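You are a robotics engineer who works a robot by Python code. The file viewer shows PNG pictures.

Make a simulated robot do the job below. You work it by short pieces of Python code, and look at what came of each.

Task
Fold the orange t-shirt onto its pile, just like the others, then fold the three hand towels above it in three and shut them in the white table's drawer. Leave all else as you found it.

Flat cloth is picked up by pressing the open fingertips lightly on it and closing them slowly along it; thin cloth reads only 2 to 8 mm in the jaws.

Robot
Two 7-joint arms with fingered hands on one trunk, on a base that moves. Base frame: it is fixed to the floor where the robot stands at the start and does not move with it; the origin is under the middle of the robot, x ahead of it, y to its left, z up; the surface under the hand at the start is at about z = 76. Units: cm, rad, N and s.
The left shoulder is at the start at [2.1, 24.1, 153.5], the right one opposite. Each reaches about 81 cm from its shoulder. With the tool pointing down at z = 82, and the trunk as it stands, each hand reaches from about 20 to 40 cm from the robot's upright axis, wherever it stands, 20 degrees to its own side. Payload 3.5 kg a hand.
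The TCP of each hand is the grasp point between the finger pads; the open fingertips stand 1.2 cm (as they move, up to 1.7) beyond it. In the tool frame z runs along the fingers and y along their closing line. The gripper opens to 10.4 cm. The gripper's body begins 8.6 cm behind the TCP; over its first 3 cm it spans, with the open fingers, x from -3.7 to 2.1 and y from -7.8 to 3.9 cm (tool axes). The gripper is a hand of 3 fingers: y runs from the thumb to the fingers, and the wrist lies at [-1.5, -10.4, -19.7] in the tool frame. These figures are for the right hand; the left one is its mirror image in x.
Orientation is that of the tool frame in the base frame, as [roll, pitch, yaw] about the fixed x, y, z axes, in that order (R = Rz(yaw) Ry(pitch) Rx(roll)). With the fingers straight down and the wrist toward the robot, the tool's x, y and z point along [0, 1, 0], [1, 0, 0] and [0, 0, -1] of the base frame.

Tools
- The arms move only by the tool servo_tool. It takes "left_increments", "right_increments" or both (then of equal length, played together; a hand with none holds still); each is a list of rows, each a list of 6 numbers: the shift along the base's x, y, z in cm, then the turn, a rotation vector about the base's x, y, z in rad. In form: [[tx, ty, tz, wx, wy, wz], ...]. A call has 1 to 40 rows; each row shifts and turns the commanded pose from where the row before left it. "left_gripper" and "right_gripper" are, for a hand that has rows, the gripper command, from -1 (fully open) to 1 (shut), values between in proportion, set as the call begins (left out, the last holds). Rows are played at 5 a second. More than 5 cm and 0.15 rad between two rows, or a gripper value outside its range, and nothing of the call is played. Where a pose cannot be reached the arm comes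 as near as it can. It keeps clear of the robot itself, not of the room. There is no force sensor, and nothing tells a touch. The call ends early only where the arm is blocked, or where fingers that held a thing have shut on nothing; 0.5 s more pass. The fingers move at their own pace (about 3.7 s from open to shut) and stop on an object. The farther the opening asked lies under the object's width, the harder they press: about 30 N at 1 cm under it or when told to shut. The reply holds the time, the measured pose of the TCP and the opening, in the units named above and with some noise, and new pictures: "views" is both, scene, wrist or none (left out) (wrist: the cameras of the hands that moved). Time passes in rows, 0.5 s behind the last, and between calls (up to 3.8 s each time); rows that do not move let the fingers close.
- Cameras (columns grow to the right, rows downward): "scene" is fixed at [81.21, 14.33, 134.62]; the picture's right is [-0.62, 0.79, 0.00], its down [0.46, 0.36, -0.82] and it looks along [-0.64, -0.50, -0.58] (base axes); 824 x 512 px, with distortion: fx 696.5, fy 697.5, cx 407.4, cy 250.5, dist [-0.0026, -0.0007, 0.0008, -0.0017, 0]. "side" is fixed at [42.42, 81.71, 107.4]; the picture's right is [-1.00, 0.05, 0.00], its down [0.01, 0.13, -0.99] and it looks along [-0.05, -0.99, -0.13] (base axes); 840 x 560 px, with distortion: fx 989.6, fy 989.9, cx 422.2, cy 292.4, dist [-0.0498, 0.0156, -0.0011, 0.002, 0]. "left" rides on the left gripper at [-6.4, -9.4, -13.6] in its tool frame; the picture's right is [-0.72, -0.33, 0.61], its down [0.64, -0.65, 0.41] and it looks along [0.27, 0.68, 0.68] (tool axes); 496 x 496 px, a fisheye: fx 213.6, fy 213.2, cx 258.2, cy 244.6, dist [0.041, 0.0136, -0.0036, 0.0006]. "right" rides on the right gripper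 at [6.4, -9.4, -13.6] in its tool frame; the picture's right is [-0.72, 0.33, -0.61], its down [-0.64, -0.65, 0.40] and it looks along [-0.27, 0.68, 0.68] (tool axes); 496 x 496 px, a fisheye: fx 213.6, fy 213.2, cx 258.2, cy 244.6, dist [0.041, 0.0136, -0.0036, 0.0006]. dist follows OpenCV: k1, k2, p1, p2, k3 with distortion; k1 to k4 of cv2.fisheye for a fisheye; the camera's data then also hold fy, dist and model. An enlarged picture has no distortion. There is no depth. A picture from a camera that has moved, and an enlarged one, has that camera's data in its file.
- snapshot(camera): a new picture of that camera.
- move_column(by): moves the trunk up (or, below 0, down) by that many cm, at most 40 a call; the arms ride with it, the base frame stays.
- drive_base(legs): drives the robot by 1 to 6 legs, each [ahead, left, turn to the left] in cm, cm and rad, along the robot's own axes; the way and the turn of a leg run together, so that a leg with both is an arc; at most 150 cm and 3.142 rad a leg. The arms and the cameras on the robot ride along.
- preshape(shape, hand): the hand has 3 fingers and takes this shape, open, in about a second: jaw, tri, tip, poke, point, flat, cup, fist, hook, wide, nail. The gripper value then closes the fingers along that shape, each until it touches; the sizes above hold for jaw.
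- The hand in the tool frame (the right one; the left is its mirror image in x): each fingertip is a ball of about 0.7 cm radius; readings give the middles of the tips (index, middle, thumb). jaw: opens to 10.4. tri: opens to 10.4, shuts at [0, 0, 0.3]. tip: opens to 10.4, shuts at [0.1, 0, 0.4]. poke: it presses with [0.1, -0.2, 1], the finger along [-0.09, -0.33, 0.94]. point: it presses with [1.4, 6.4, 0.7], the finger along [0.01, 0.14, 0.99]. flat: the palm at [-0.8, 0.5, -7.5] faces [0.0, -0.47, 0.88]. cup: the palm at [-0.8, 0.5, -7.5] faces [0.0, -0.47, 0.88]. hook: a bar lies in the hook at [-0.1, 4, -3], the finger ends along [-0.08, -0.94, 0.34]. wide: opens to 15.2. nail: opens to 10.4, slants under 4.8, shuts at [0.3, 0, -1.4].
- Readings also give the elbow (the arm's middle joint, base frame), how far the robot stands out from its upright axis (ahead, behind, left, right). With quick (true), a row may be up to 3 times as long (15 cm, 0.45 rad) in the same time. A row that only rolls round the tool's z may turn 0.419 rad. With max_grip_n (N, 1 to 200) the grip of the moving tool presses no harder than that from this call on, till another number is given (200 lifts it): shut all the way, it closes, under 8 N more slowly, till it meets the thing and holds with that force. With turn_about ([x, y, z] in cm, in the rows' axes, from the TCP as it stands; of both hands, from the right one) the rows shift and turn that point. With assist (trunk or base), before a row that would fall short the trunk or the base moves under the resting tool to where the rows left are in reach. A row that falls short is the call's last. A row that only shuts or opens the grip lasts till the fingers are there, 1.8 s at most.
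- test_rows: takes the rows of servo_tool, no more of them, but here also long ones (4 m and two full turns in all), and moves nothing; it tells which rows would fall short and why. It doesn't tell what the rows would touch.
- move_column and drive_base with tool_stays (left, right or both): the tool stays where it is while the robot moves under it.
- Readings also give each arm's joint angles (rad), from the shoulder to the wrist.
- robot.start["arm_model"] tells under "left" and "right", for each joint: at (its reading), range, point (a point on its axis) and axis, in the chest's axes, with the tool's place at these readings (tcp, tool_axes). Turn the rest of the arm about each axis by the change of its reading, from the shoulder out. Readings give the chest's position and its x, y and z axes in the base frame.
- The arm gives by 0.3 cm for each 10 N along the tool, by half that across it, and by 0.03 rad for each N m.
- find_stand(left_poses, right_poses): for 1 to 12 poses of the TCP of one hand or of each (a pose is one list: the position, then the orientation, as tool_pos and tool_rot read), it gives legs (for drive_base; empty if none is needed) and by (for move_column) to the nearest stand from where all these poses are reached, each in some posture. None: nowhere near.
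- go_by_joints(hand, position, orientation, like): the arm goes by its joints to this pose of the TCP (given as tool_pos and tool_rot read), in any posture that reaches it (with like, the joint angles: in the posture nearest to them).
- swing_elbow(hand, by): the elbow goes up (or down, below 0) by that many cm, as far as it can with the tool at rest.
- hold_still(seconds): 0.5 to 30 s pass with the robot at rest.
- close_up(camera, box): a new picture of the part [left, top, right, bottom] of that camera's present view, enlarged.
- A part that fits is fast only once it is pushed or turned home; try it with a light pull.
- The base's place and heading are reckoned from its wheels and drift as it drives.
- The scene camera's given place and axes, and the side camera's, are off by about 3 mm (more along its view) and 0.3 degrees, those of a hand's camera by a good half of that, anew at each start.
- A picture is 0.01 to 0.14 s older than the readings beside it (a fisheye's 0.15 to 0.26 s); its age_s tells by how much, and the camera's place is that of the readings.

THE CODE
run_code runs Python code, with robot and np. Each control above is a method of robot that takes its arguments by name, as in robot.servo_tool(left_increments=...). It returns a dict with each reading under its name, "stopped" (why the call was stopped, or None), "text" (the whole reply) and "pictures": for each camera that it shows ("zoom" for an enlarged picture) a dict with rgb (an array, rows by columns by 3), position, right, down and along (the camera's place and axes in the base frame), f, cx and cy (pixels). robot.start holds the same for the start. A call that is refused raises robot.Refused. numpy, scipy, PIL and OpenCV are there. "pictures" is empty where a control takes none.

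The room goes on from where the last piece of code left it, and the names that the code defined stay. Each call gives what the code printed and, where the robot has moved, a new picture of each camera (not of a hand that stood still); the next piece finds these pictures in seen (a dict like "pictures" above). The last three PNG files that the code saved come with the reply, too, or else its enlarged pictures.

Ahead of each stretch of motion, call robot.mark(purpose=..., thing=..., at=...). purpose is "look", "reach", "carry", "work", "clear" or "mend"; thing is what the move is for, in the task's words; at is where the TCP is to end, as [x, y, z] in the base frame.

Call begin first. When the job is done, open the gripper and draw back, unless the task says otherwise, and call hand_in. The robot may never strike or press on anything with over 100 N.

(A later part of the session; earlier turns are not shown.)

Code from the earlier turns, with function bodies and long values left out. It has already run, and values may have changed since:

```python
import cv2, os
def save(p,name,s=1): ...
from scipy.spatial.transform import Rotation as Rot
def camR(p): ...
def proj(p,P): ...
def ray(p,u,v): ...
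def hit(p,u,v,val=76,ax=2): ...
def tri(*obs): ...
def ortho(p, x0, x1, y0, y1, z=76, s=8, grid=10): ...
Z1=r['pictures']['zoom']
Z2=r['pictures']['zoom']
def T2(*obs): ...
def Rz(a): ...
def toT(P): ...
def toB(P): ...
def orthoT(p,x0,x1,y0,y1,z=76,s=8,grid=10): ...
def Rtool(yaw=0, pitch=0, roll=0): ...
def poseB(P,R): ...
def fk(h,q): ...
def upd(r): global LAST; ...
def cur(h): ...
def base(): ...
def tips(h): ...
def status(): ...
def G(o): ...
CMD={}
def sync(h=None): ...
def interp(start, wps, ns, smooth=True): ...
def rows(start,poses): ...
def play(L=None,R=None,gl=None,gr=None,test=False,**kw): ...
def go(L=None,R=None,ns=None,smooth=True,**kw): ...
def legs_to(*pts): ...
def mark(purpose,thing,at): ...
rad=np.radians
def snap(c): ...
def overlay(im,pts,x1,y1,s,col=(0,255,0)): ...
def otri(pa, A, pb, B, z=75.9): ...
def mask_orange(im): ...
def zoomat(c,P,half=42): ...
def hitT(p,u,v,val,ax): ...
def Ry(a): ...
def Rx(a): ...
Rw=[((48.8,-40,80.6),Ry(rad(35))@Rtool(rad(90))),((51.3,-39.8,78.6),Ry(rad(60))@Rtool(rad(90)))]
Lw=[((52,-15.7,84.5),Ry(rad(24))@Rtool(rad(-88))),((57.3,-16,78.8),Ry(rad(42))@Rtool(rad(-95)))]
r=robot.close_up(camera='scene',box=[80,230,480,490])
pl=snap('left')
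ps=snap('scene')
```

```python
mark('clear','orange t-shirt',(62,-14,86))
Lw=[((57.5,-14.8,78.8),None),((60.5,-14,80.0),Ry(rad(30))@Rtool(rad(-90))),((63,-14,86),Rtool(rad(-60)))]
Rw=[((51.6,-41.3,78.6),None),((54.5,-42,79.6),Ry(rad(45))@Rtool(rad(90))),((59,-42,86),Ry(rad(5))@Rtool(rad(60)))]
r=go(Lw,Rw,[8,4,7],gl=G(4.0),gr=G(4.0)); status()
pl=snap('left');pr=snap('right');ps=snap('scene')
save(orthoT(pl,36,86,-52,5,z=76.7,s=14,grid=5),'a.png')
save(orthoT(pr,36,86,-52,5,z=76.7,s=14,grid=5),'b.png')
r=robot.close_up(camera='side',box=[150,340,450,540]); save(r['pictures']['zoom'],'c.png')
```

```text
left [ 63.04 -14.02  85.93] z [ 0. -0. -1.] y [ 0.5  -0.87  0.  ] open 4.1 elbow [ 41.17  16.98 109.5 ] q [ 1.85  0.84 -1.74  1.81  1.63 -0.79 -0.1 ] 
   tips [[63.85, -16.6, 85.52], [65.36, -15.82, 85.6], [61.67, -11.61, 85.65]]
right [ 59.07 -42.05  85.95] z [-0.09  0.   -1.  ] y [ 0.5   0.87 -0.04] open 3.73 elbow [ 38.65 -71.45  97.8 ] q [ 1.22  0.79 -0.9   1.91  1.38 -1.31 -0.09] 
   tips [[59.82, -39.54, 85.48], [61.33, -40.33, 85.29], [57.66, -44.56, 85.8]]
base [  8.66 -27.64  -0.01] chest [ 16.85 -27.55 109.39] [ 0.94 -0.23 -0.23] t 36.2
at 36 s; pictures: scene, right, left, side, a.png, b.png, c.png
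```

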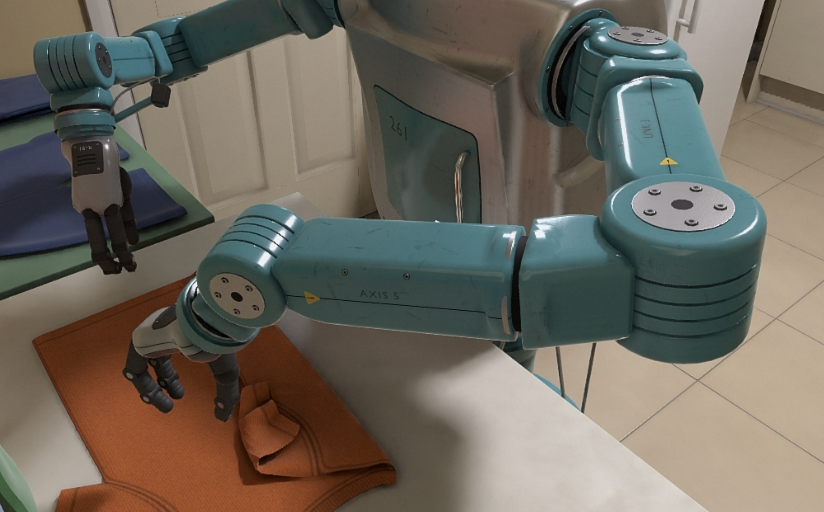

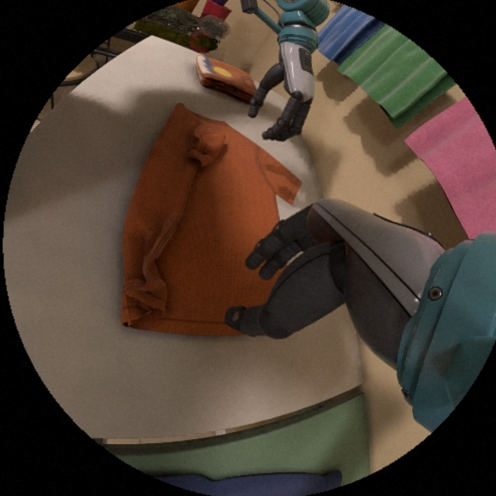

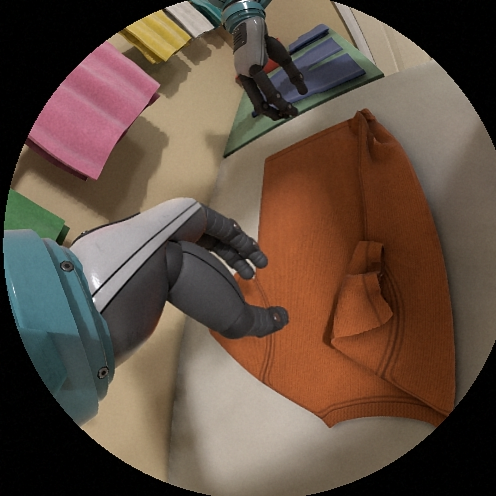

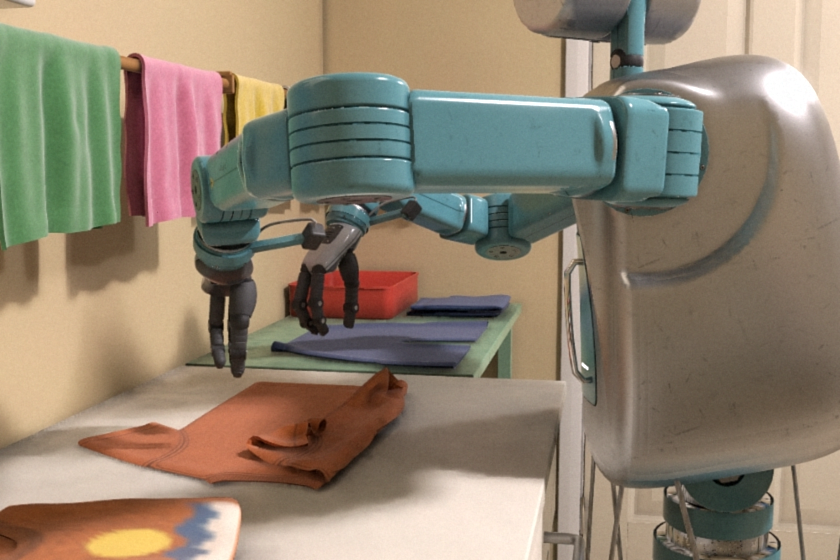

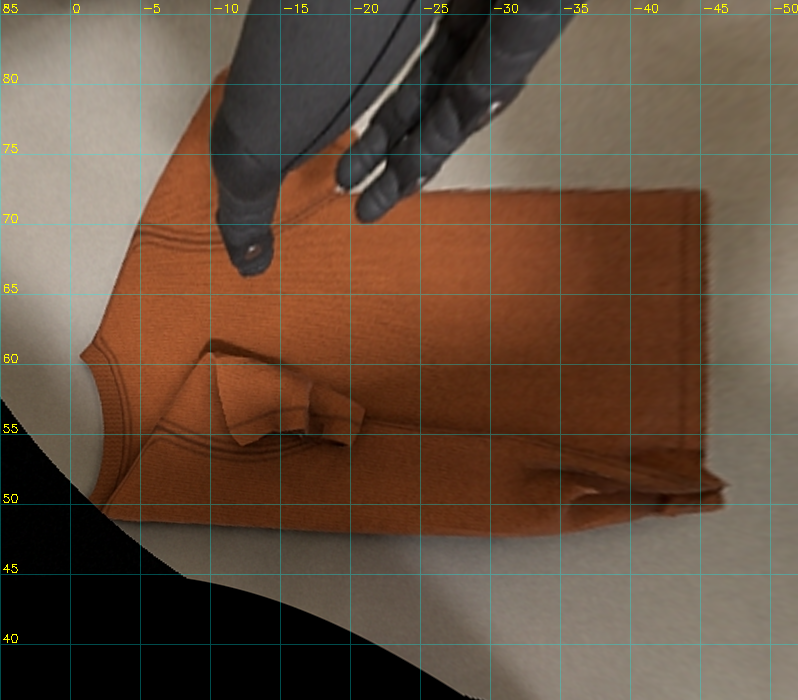

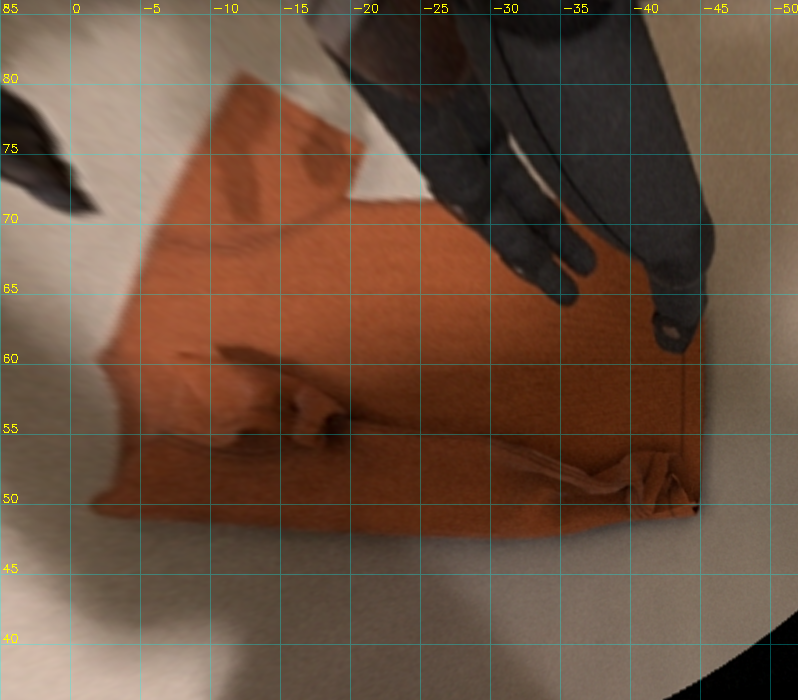

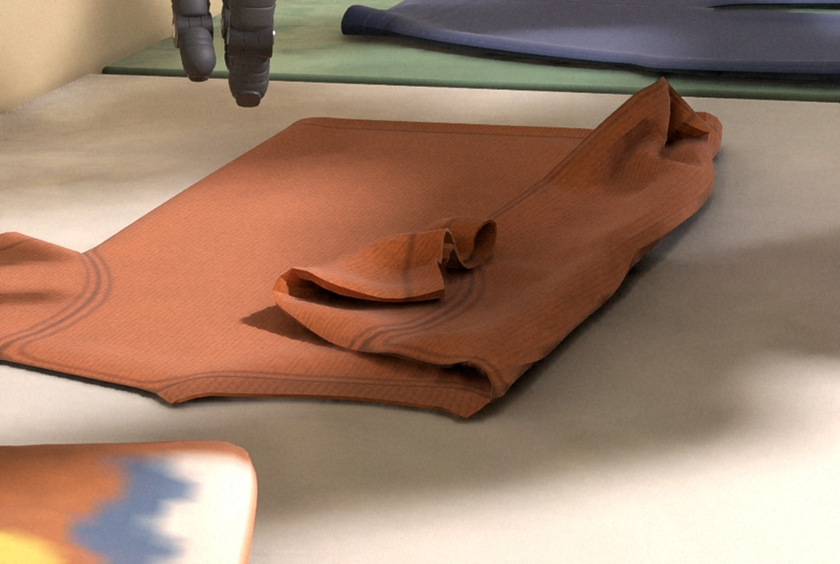

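```python
Zh=zoomat('right',(51,-41,78),45); save(Zh,'a.png',1.8)
Zs=zoomat('left',(56,-14,78),55); save(Zs,'b.png',1.8)
Zh2=zoomat('left',(51,-41,78),42); Zh3=zoomat('side',(51,-41,78),47)
save(np.hstack([cv2.resize(Zh2['rgb'],(564,564)),Zh3['rgb']]),'c.png')
```

```text
at 36 s; pictures: a.png, b.png, c.png
```

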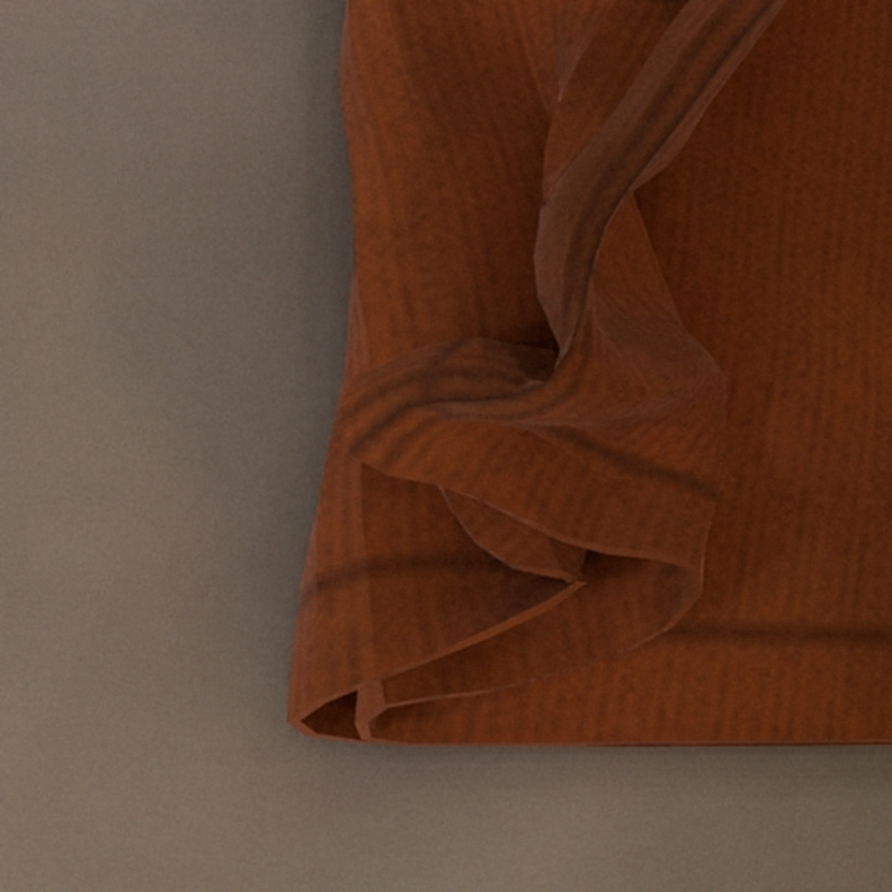

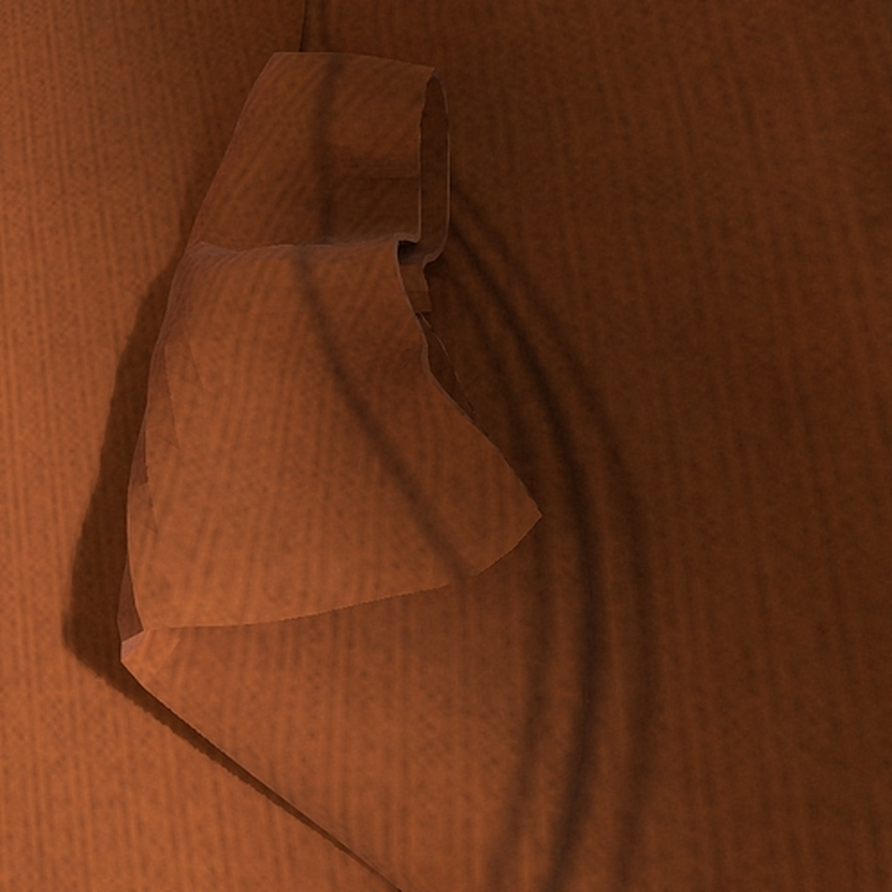

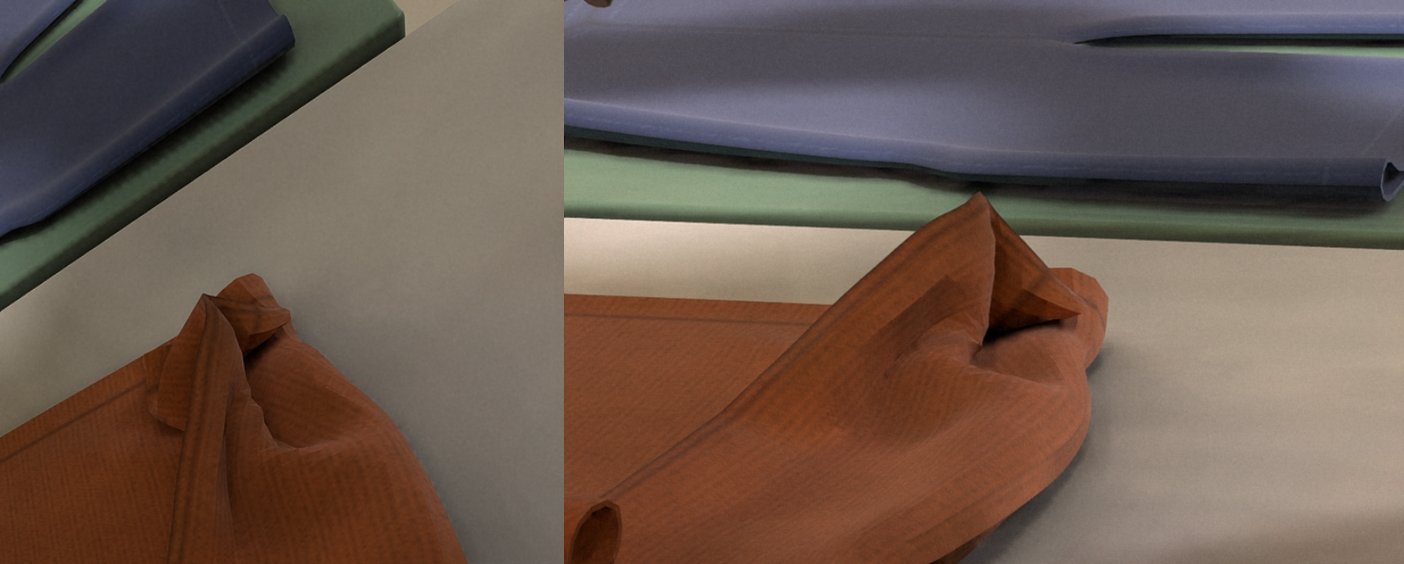

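```python
Zsd=r['pictures']['zoom']
def pt(name,*obs):
    X,e=T2(*obs); print(name,toT(X),e); return toT(X)
pt('sleeve corner top',(Zs,541,516,1.8),(Zsd,444,298,1))
pt('sleeve corner low',(Zs,433,68,1.8),(Zsd,493,222,1))
pt('pleat',(Zs,398,240,1.8),(Zsd,446,231,1))
pt('crease',(Zs,123,650,1.8),(Zsd,276,288,1))
pt('seam at shoulder',(Zs,515,885,1.8),(Zsd,340,345,1))
s=564/496
pt('peak',(Zh2,206,294,s),(Zh3,980-564,193,1),(Zh,548,205,1.8))
pt('peak2',(Zh2,206,294,s),(Zh3,980-564,193,1))
pt('cornerfold',(Zh2,290,314,s),(Zh3,1080-564,314,1),(Zh,338,440,1.8))
pt('hem loop',(Zh2,250,275,s),(Zh3,1068-564,268,1))
pt('dent',(Zh2,262,425,s),(Zh3,975-564,365,1))
pt('seam',(Zh2,190,430,s),(Zh3,740-564,415,1))
print(toT(Zh['position']),toT(Zs['position']))
save(orthoT(Zh,44,62,-50,-30,z=78,s=40,grid=2),'a.png')
save(orthoT(Zs,46,66,-25,-3,z=78.5,s=40,grid=2),'b.png')
```

```text
sleeve corner top [ 53.9  -12.24  76.9 ] [0.23, 0.23]
sleeve corner low [ 53.86 -19.34  78.15] [0.17, 0.17]
pleat [ 54.91 -16.24  78.53] [0.13, 0.13]
crease [ 60.09 -10.03  77.69] [0.28, 0.28]
seam at shoulder [55.86 -7.19 76.37] [0.35, 0.35]
peak [ 50.98 -39.41  80.76] [0.57, 0.37, 0.33]
peak2 [ 51.32 -41.44  79.97] [0.09, 0.09]
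cornerfold [ 49.03 -41.53  77.34] [0.15, 0.14, 0.07]
hem loop [ 49.83 -44.69  77.64] [0.04, 0.04]
dent [ 50.71 -37.64  76.78] [0.19, 0.19]
seam [ 54.46 -38.16  76.28] [1.79, 1.79]
[ 49.93 -46.97 100.33] [52.68 -9.05 99.53]
at 36 s; pictures: a.png, b.png
```

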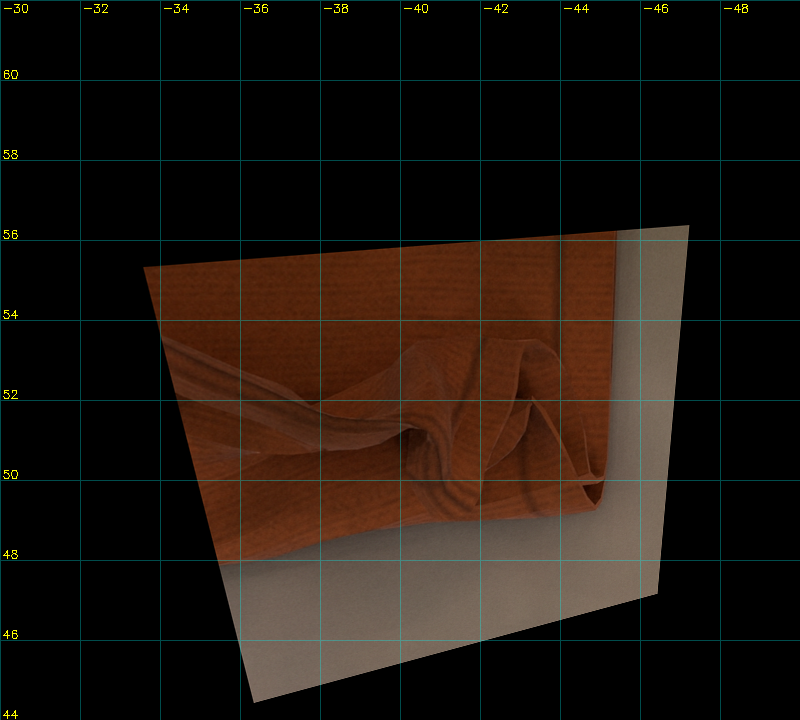

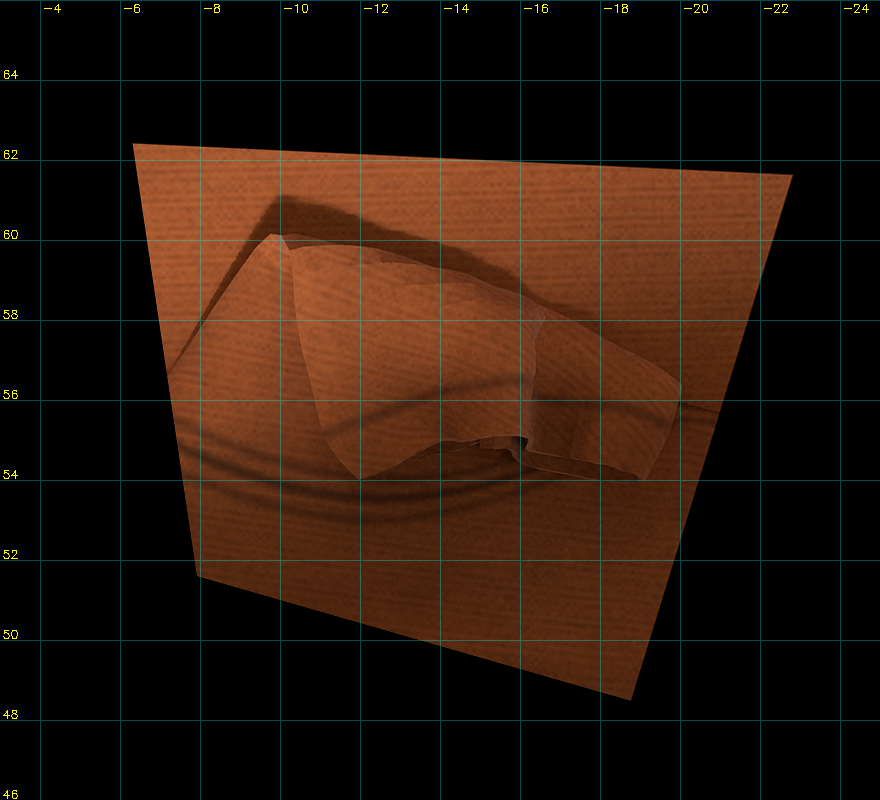

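```python
mark('mend','orange t-shirt',(66,-17,78.2))
RLs=Ry(rad(-20))@Rtool(rad(-90)); RRs=Ry(rad(-15))@Rtool(rad(80))
Lw=[((52.5,-15.3,82),Ry(rad(-10))@Rtool(rad(-85))),((51.3,-15.3,78.5),RLs),((55,-15.7,78.3),None),((60,-16.2,78.2),None),((66,-16.5,78.1),None),((69,-16,85),Rtool(rad(-50)))]
Rw=[((48.5,-39.5,83.5),Ry(rad(-5))@Rtool(rad(78))),((47.5,-39.5,79.2),RRs),((51,-40.3,78.9),None),((55,-41.7,78.2),None),((60,-43,78.0),None),((64,-43,85),Rtool(rad(45)))]
ns=[5,3,3,4,4,6]
o=go(Lw,Rw,ns,test=True)
if 'every row' in o['text']:
    r=go(Lw,Rw,ns,gl=G(2.0),gr=G(2.0)); status()
    pl=snap('left');pr=snap('right')
    save(orthoT(pl,36,86,-52,5,z=76.7,s=14,grid=5),'a.png')
    save(orthoT(pr,36,86,-52,5,z=76.7,s=14,grid=5),'b.png')
    r=robot.close_up(camera='side',box=[150,340,450,540]); save(r['pictures']['zoom'],'c.png')
```

```text
every row is in reach
left fingertips at the last pose, as now bent (base frame): [[64.0, -34.4, 84.6], [65.6, -33.6, 84.6], [62.1, -29.2, 84.6]]
right fingertips at the last pose, as now bent (base frame): [[54.1, -54.9, 84.5], [55.1, -56.3, 84.5], [49.8, -58.2, 84.6]]
left [ 69.   -16.    84.98] z [-0. -0. -1.] y [ 0.64 -0.77  0.  ] open 1.84 elbow [ 44.38  12.61 110.6 ] q [ 1.9   0.66 -1.85  1.58  1.62 -0.7   0.05] 
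   tips [[69.63, -17.7, 84.57], [71.01, -16.68, 84.6], [67.83, -14.69, 84.66]]
right [ 64.05 -43.04  84.94] z [ 0. -0. -1.] y [0.71 0.71 0.  ] open 2.09 elbow [ 38.87 -70.68  96.9 ] q [ 1.19  0.75 -0.89  1.86  1.13 -1.25  0.11] 
   tips [[64.91, -41.36, 84.51], [65.97, -42.55, 84.56], [62.75, -44.27, 84.66]]
base [  8.66 -27.64  -0.01] chest [ 16.8  -27.54 109.44] [ 0.94 -0.23 -0.23] t 41.8
at 42 s; pictures: scene, right, left, side, a.png, b.png, c.png
```

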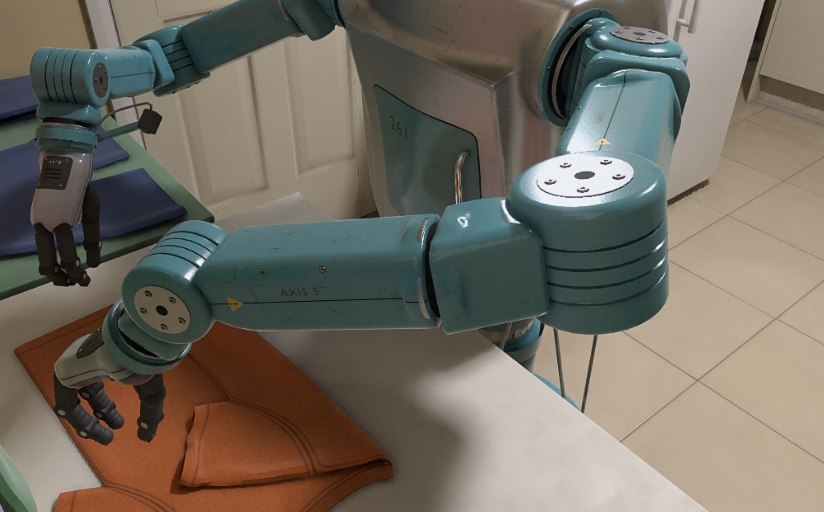

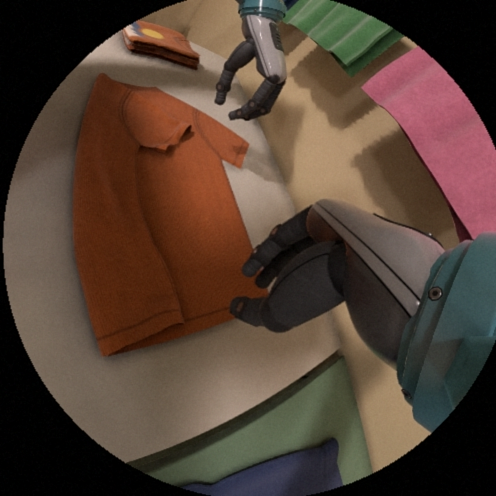

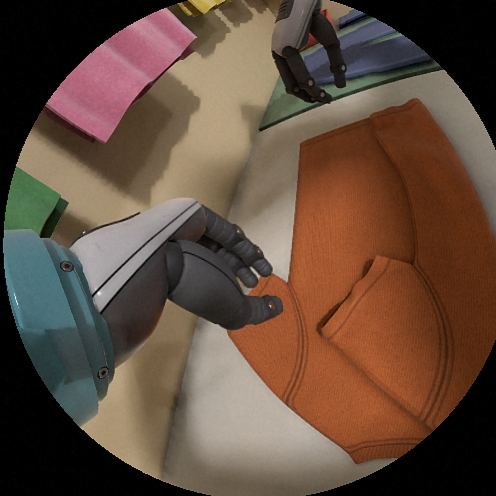

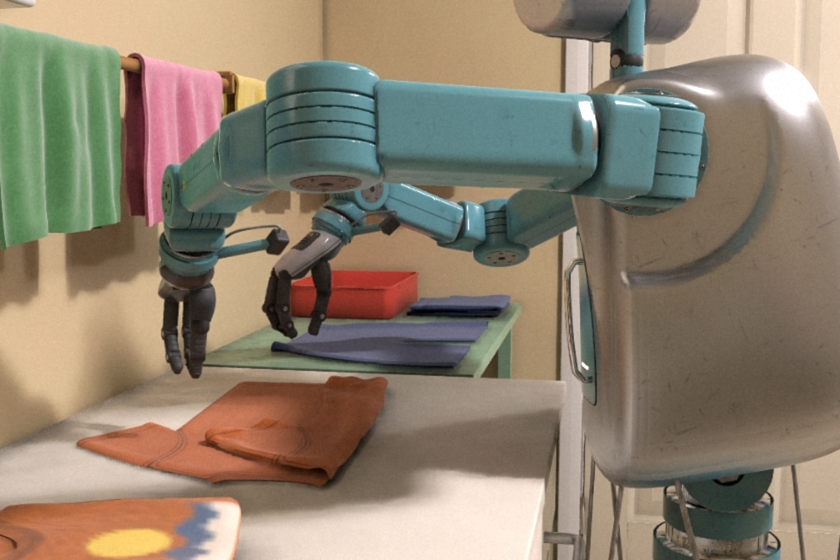

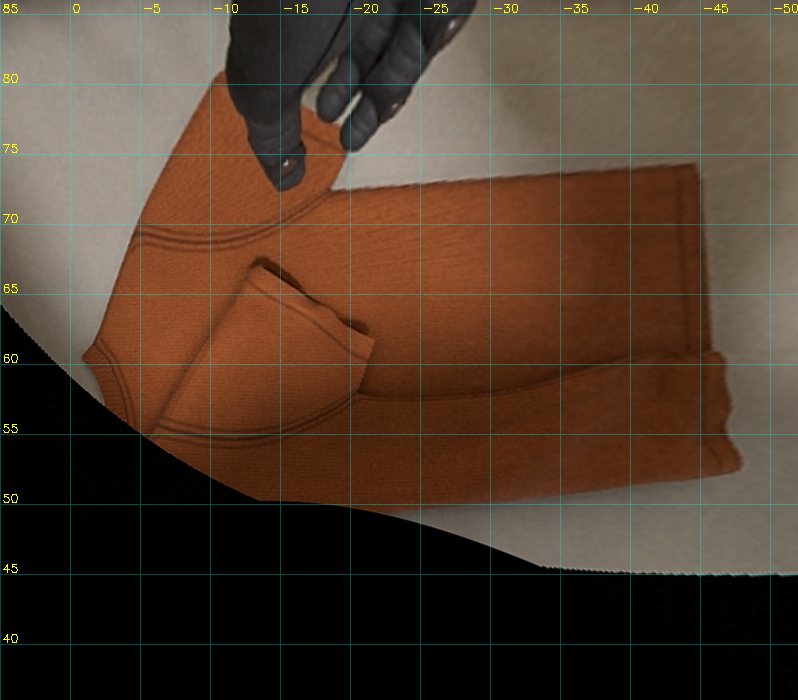

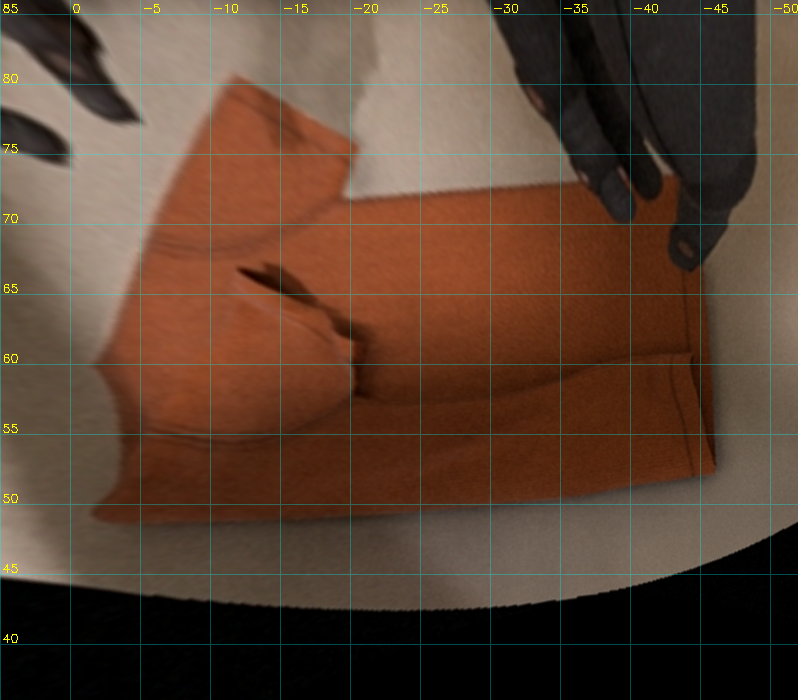

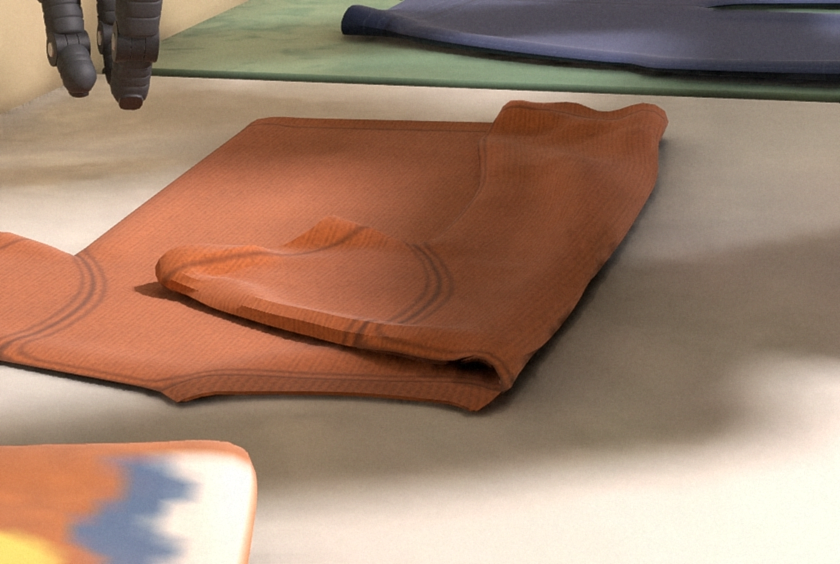

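```python
Za=zoomat('left',(56,-9,77),100); Zb=zoomat('right',(60,-38,77),100); ps=snap('scene')
save(np.hstack([orthoT(Za,44,74,-24,2,z=76.8,s=24,grid=2),orthoT(ps,44,74,-24,2,z=76.8,s=24,grid=2)]),'a.png')
save(orthoT(Zb,44,78,-50,-22,z=76.8,s=24,grid=2),'b.png')
# pile width again, at its own height
save(np.hstack([orthoT(Z2,46,78,8,40,z=78.6,s=20,grid=2),orthoT(Z1,46,78,8,40,z=78.6,s=20,grid=2)]),'c.png')
```

```text
at 42 s; pictures: a.png, b.png, c.png
```

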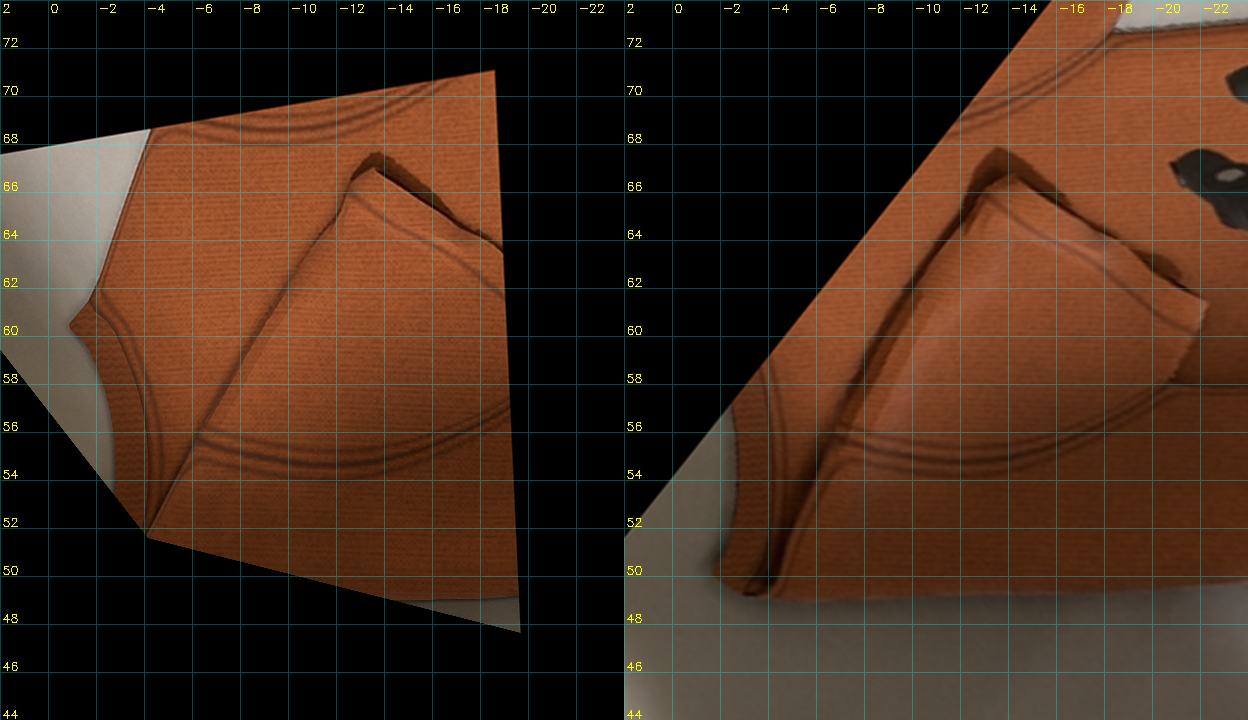

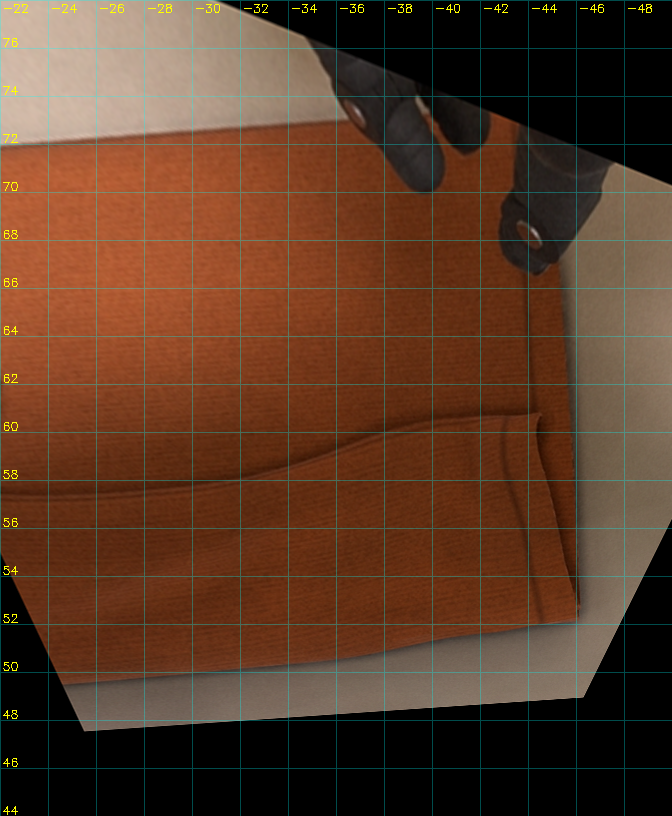

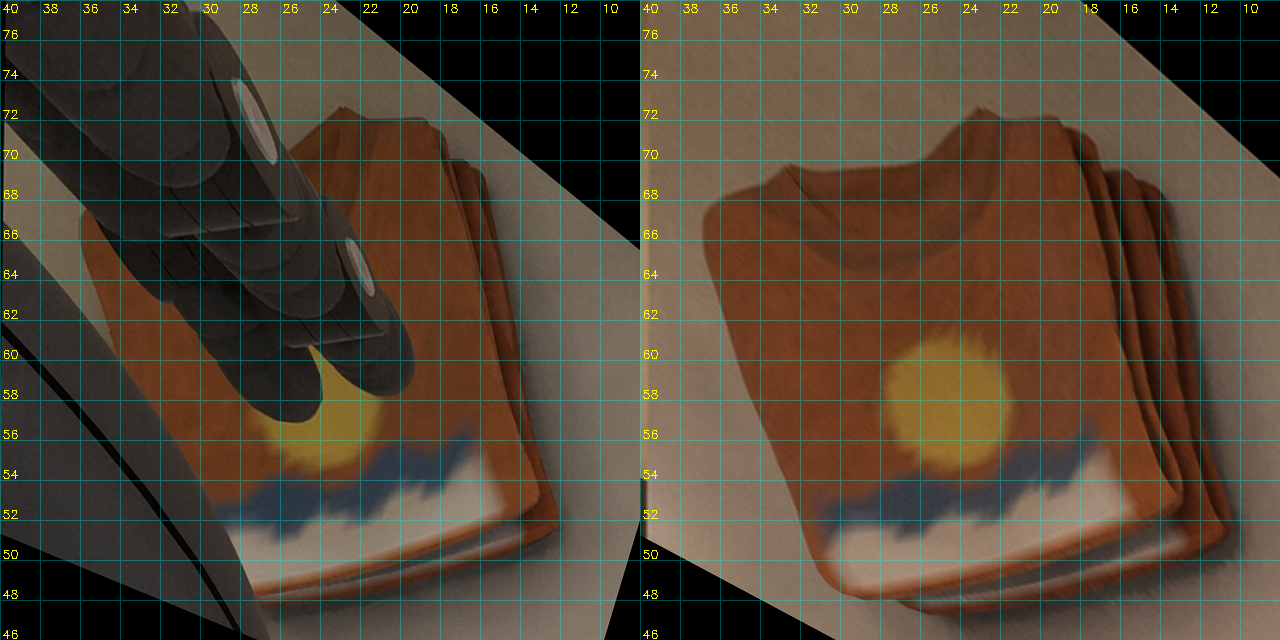

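```python
def pose_from(Tb,F,press=0.0):
    Tb=np.array(Tb,float);F=np.array(F,float); d=F-Tb; d[2]+=0.1
    y=d/np.linalg.norm(d); z=np.array([0,0,-1.]); z=z-y*(z@y); z/=np.linalg.norm(z); x=np.cross(y,z)
    return (Tb+F)/2-0.36*z-[0,0,press], np.stack([x,y,z],1)
FL=(60.6,-6.0,76.9); TL0=np.array((56.0,-8.0,77.3)); TL1=np.array((50.2,-7.9,77.3))
FR=(62.9,-40.3,76.9); TR0=np.array((59.2,-40.5,77.3)); TR1=np.array((52.3,-40.9,77.3))
pL,RL=pose_from(TL0,FL); pR,RR=pose_from(TR0,FR)
mark('mend','orange t-shirt',pL)
Lw=[(pL+[0,0,4],RL),(pL+[0,0,.6],RL),(pL-[0,0,.2],RL)];Rw=[(pR+[0,0,4],RR),(pR+[0,0,.6],RR),(pR-[0,0,.2],RR)]
o=go(Lw,Rw,[13,3,2],test=True)
if 'every row' in o['text']:
    r=go(Lw,Rw,[13,3,2],gl=G(3.5),gr=G(2.2)); status(); print(CMD['left'][0],CMD['right'][0])
    save(zoomat('left',cur('left')[0],60),'b.png',1.5); save(zoomat('right',cur('right')[0],60),'c.png',1.5)
    r=robot.close_up(camera='side',box=[180,350,400,497]); save(r['pictures']['zoom'],'a.png')
```

```text
every row is in reach
left fingertips at the last pose, as now bent (base frame): [[56.8, -20.7, 76.7], [56.5, -19.0, 76.7], [53.3, -20.7, 77.0]]
right fingertips at the last pose, as now bent (base frame): [[51.7, -53.3, 76.7], [51.4, -55.0, 76.7], [48.2, -53.2, 77.0]]
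left [58.41 -6.99 77.49] z [-0.05 -0.02 -1.  ] y [ 0.92  0.4  -0.05] open 3.37 elbow [ 42.06  15.86 107.7 ] q [ 1.8   0.78 -1.98  2.14  0.76 -1.41  1.96] 
   tips [[60.83, -6.6, 76.97], [60.19, -5.05, 76.93], [56.03, -8.12, 77.44]]
right [ 61.16 -40.39  77.46] z [-0.08 -0.   -1.  ] y [ 1.    0.05 -0.08] open 2.27 elbow [ 39.04 -66.22  92.1 ] q [ 1.06  0.58 -1.05  1.98  0.53 -1.55  1.03] 
   tips [[62.9, -39.7, 76.95], [62.88, -41.31, 76.94], [59.28, -40.48, 77.31]]
base [  8.66 -27.64  -0.01] chest [ 16.7  -27.54 109.53] [ 0.95 -0.23 -0.23] t 46.0
[58.32 -6.99 77.26] [ 61.08 -40.4   77.26]
at 46 s; pictures: scene, right, left, side, b.png, c.png, a.png
```

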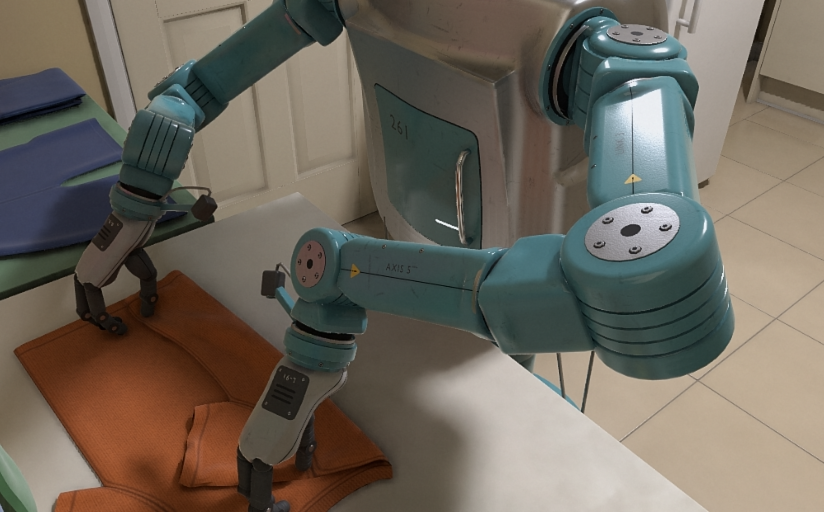

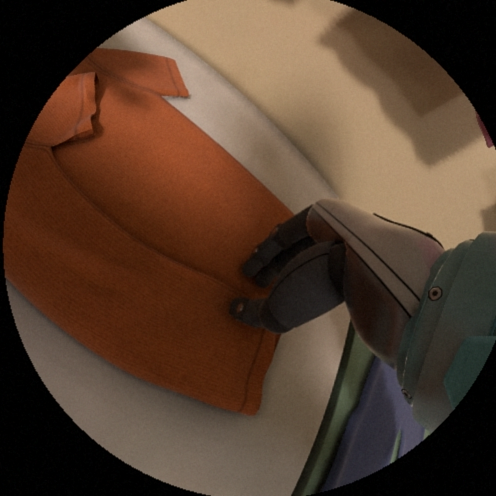

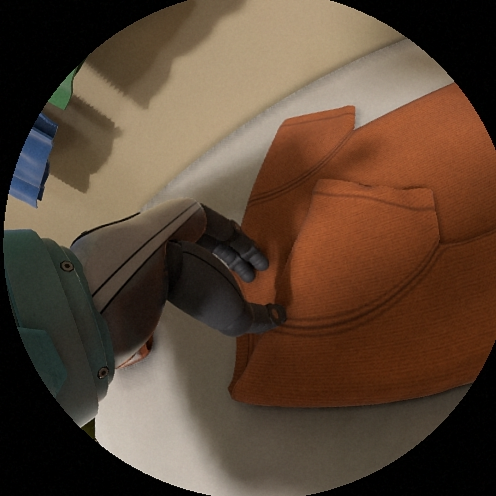

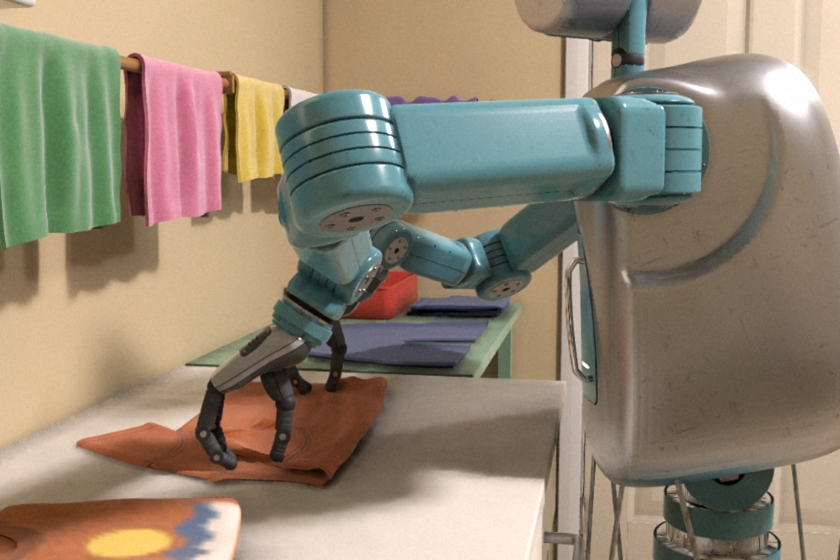

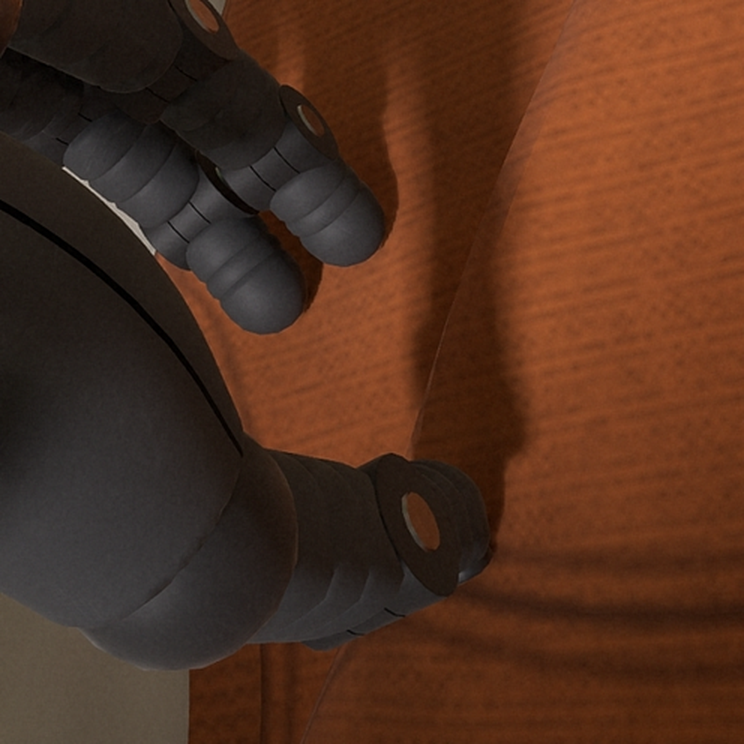

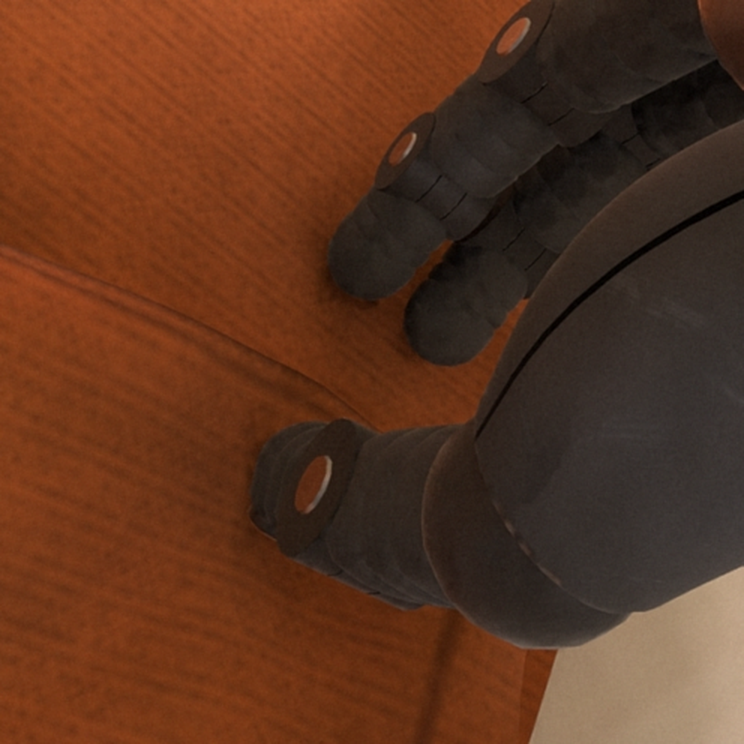

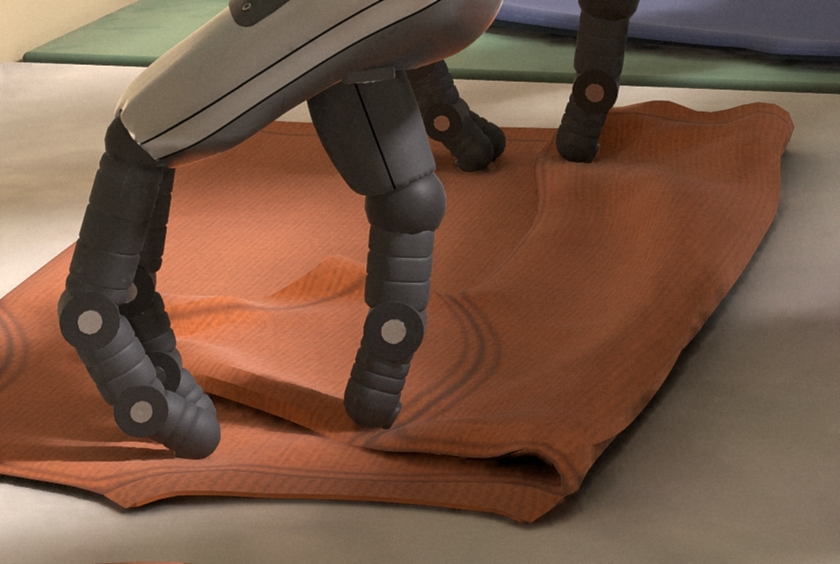

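```python
def spread(T0,T1,F,n,rate=0.56,press=0.2):
    T0=np.array(T0,float);T1=np.array(T1,float);D=np.linalg.norm(T1-T0)
    return [pose_from(T0+(T1-T0)*min(1,(i+1)*rate/D),F,press) for i in range(n)]
L=spread(TL0-[0,0,.05],TL1-[0,0,.05],FL,13); Rr=spread(TR0-[0,0,.05],TR1-[0,0,.05],FR,13)
r=play(L,Rr,gl=G(9.1),gr=G(9.1)); status()
pl=snap('left');pr=snap('right')
save(orthoT(pl,36,86,-52,5,z=76.7,s=14,grid=5),'a.png')
save(orthoT(pr,36,86,-52,5,z=76.7,s=14,grid=5),'b.png')
r=robot.close_up(camera='side',box=[150,340,450,540]); save(r['pictures']['zoom'],'c.png')
```

```text
left [55.5  -6.97 77.43] z [-0.01 -0.   -1.  ] y [ 0.98  0.18 -0.01] open 7.63 elbow [ 40.09  18.06 107.9 ] q [ 1.82  0.88 -2.06  2.29  0.59 -1.33  1.85] 
   tips [[59.85, -6.75, 77.04], [60.21, -4.97, 77.04], [51.12, -7.83, 77.21]]
right [ 57.72 -40.63  77.45] z [-0.02  0.   -1.  ] y [ 1.    0.05 -0.02] open 8.05 elbow [ 37.2  -67.99  91.5 ] q [ 1.    0.66 -1.08  2.15  0.43 -1.58  1.13] 
   tips [[62.34, -39.77, 76.89], [62.73, -41.52, 77.03], [53.33, -40.7, 77.26]]
base [  8.66 -27.64  -0.01] chest [ 16.75 -27.54 109.46] [ 0.94 -0.23 -0.23] t 48.8
at 49 s; pictures: scene, right, left, side, a.png, b.png, c.png
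```

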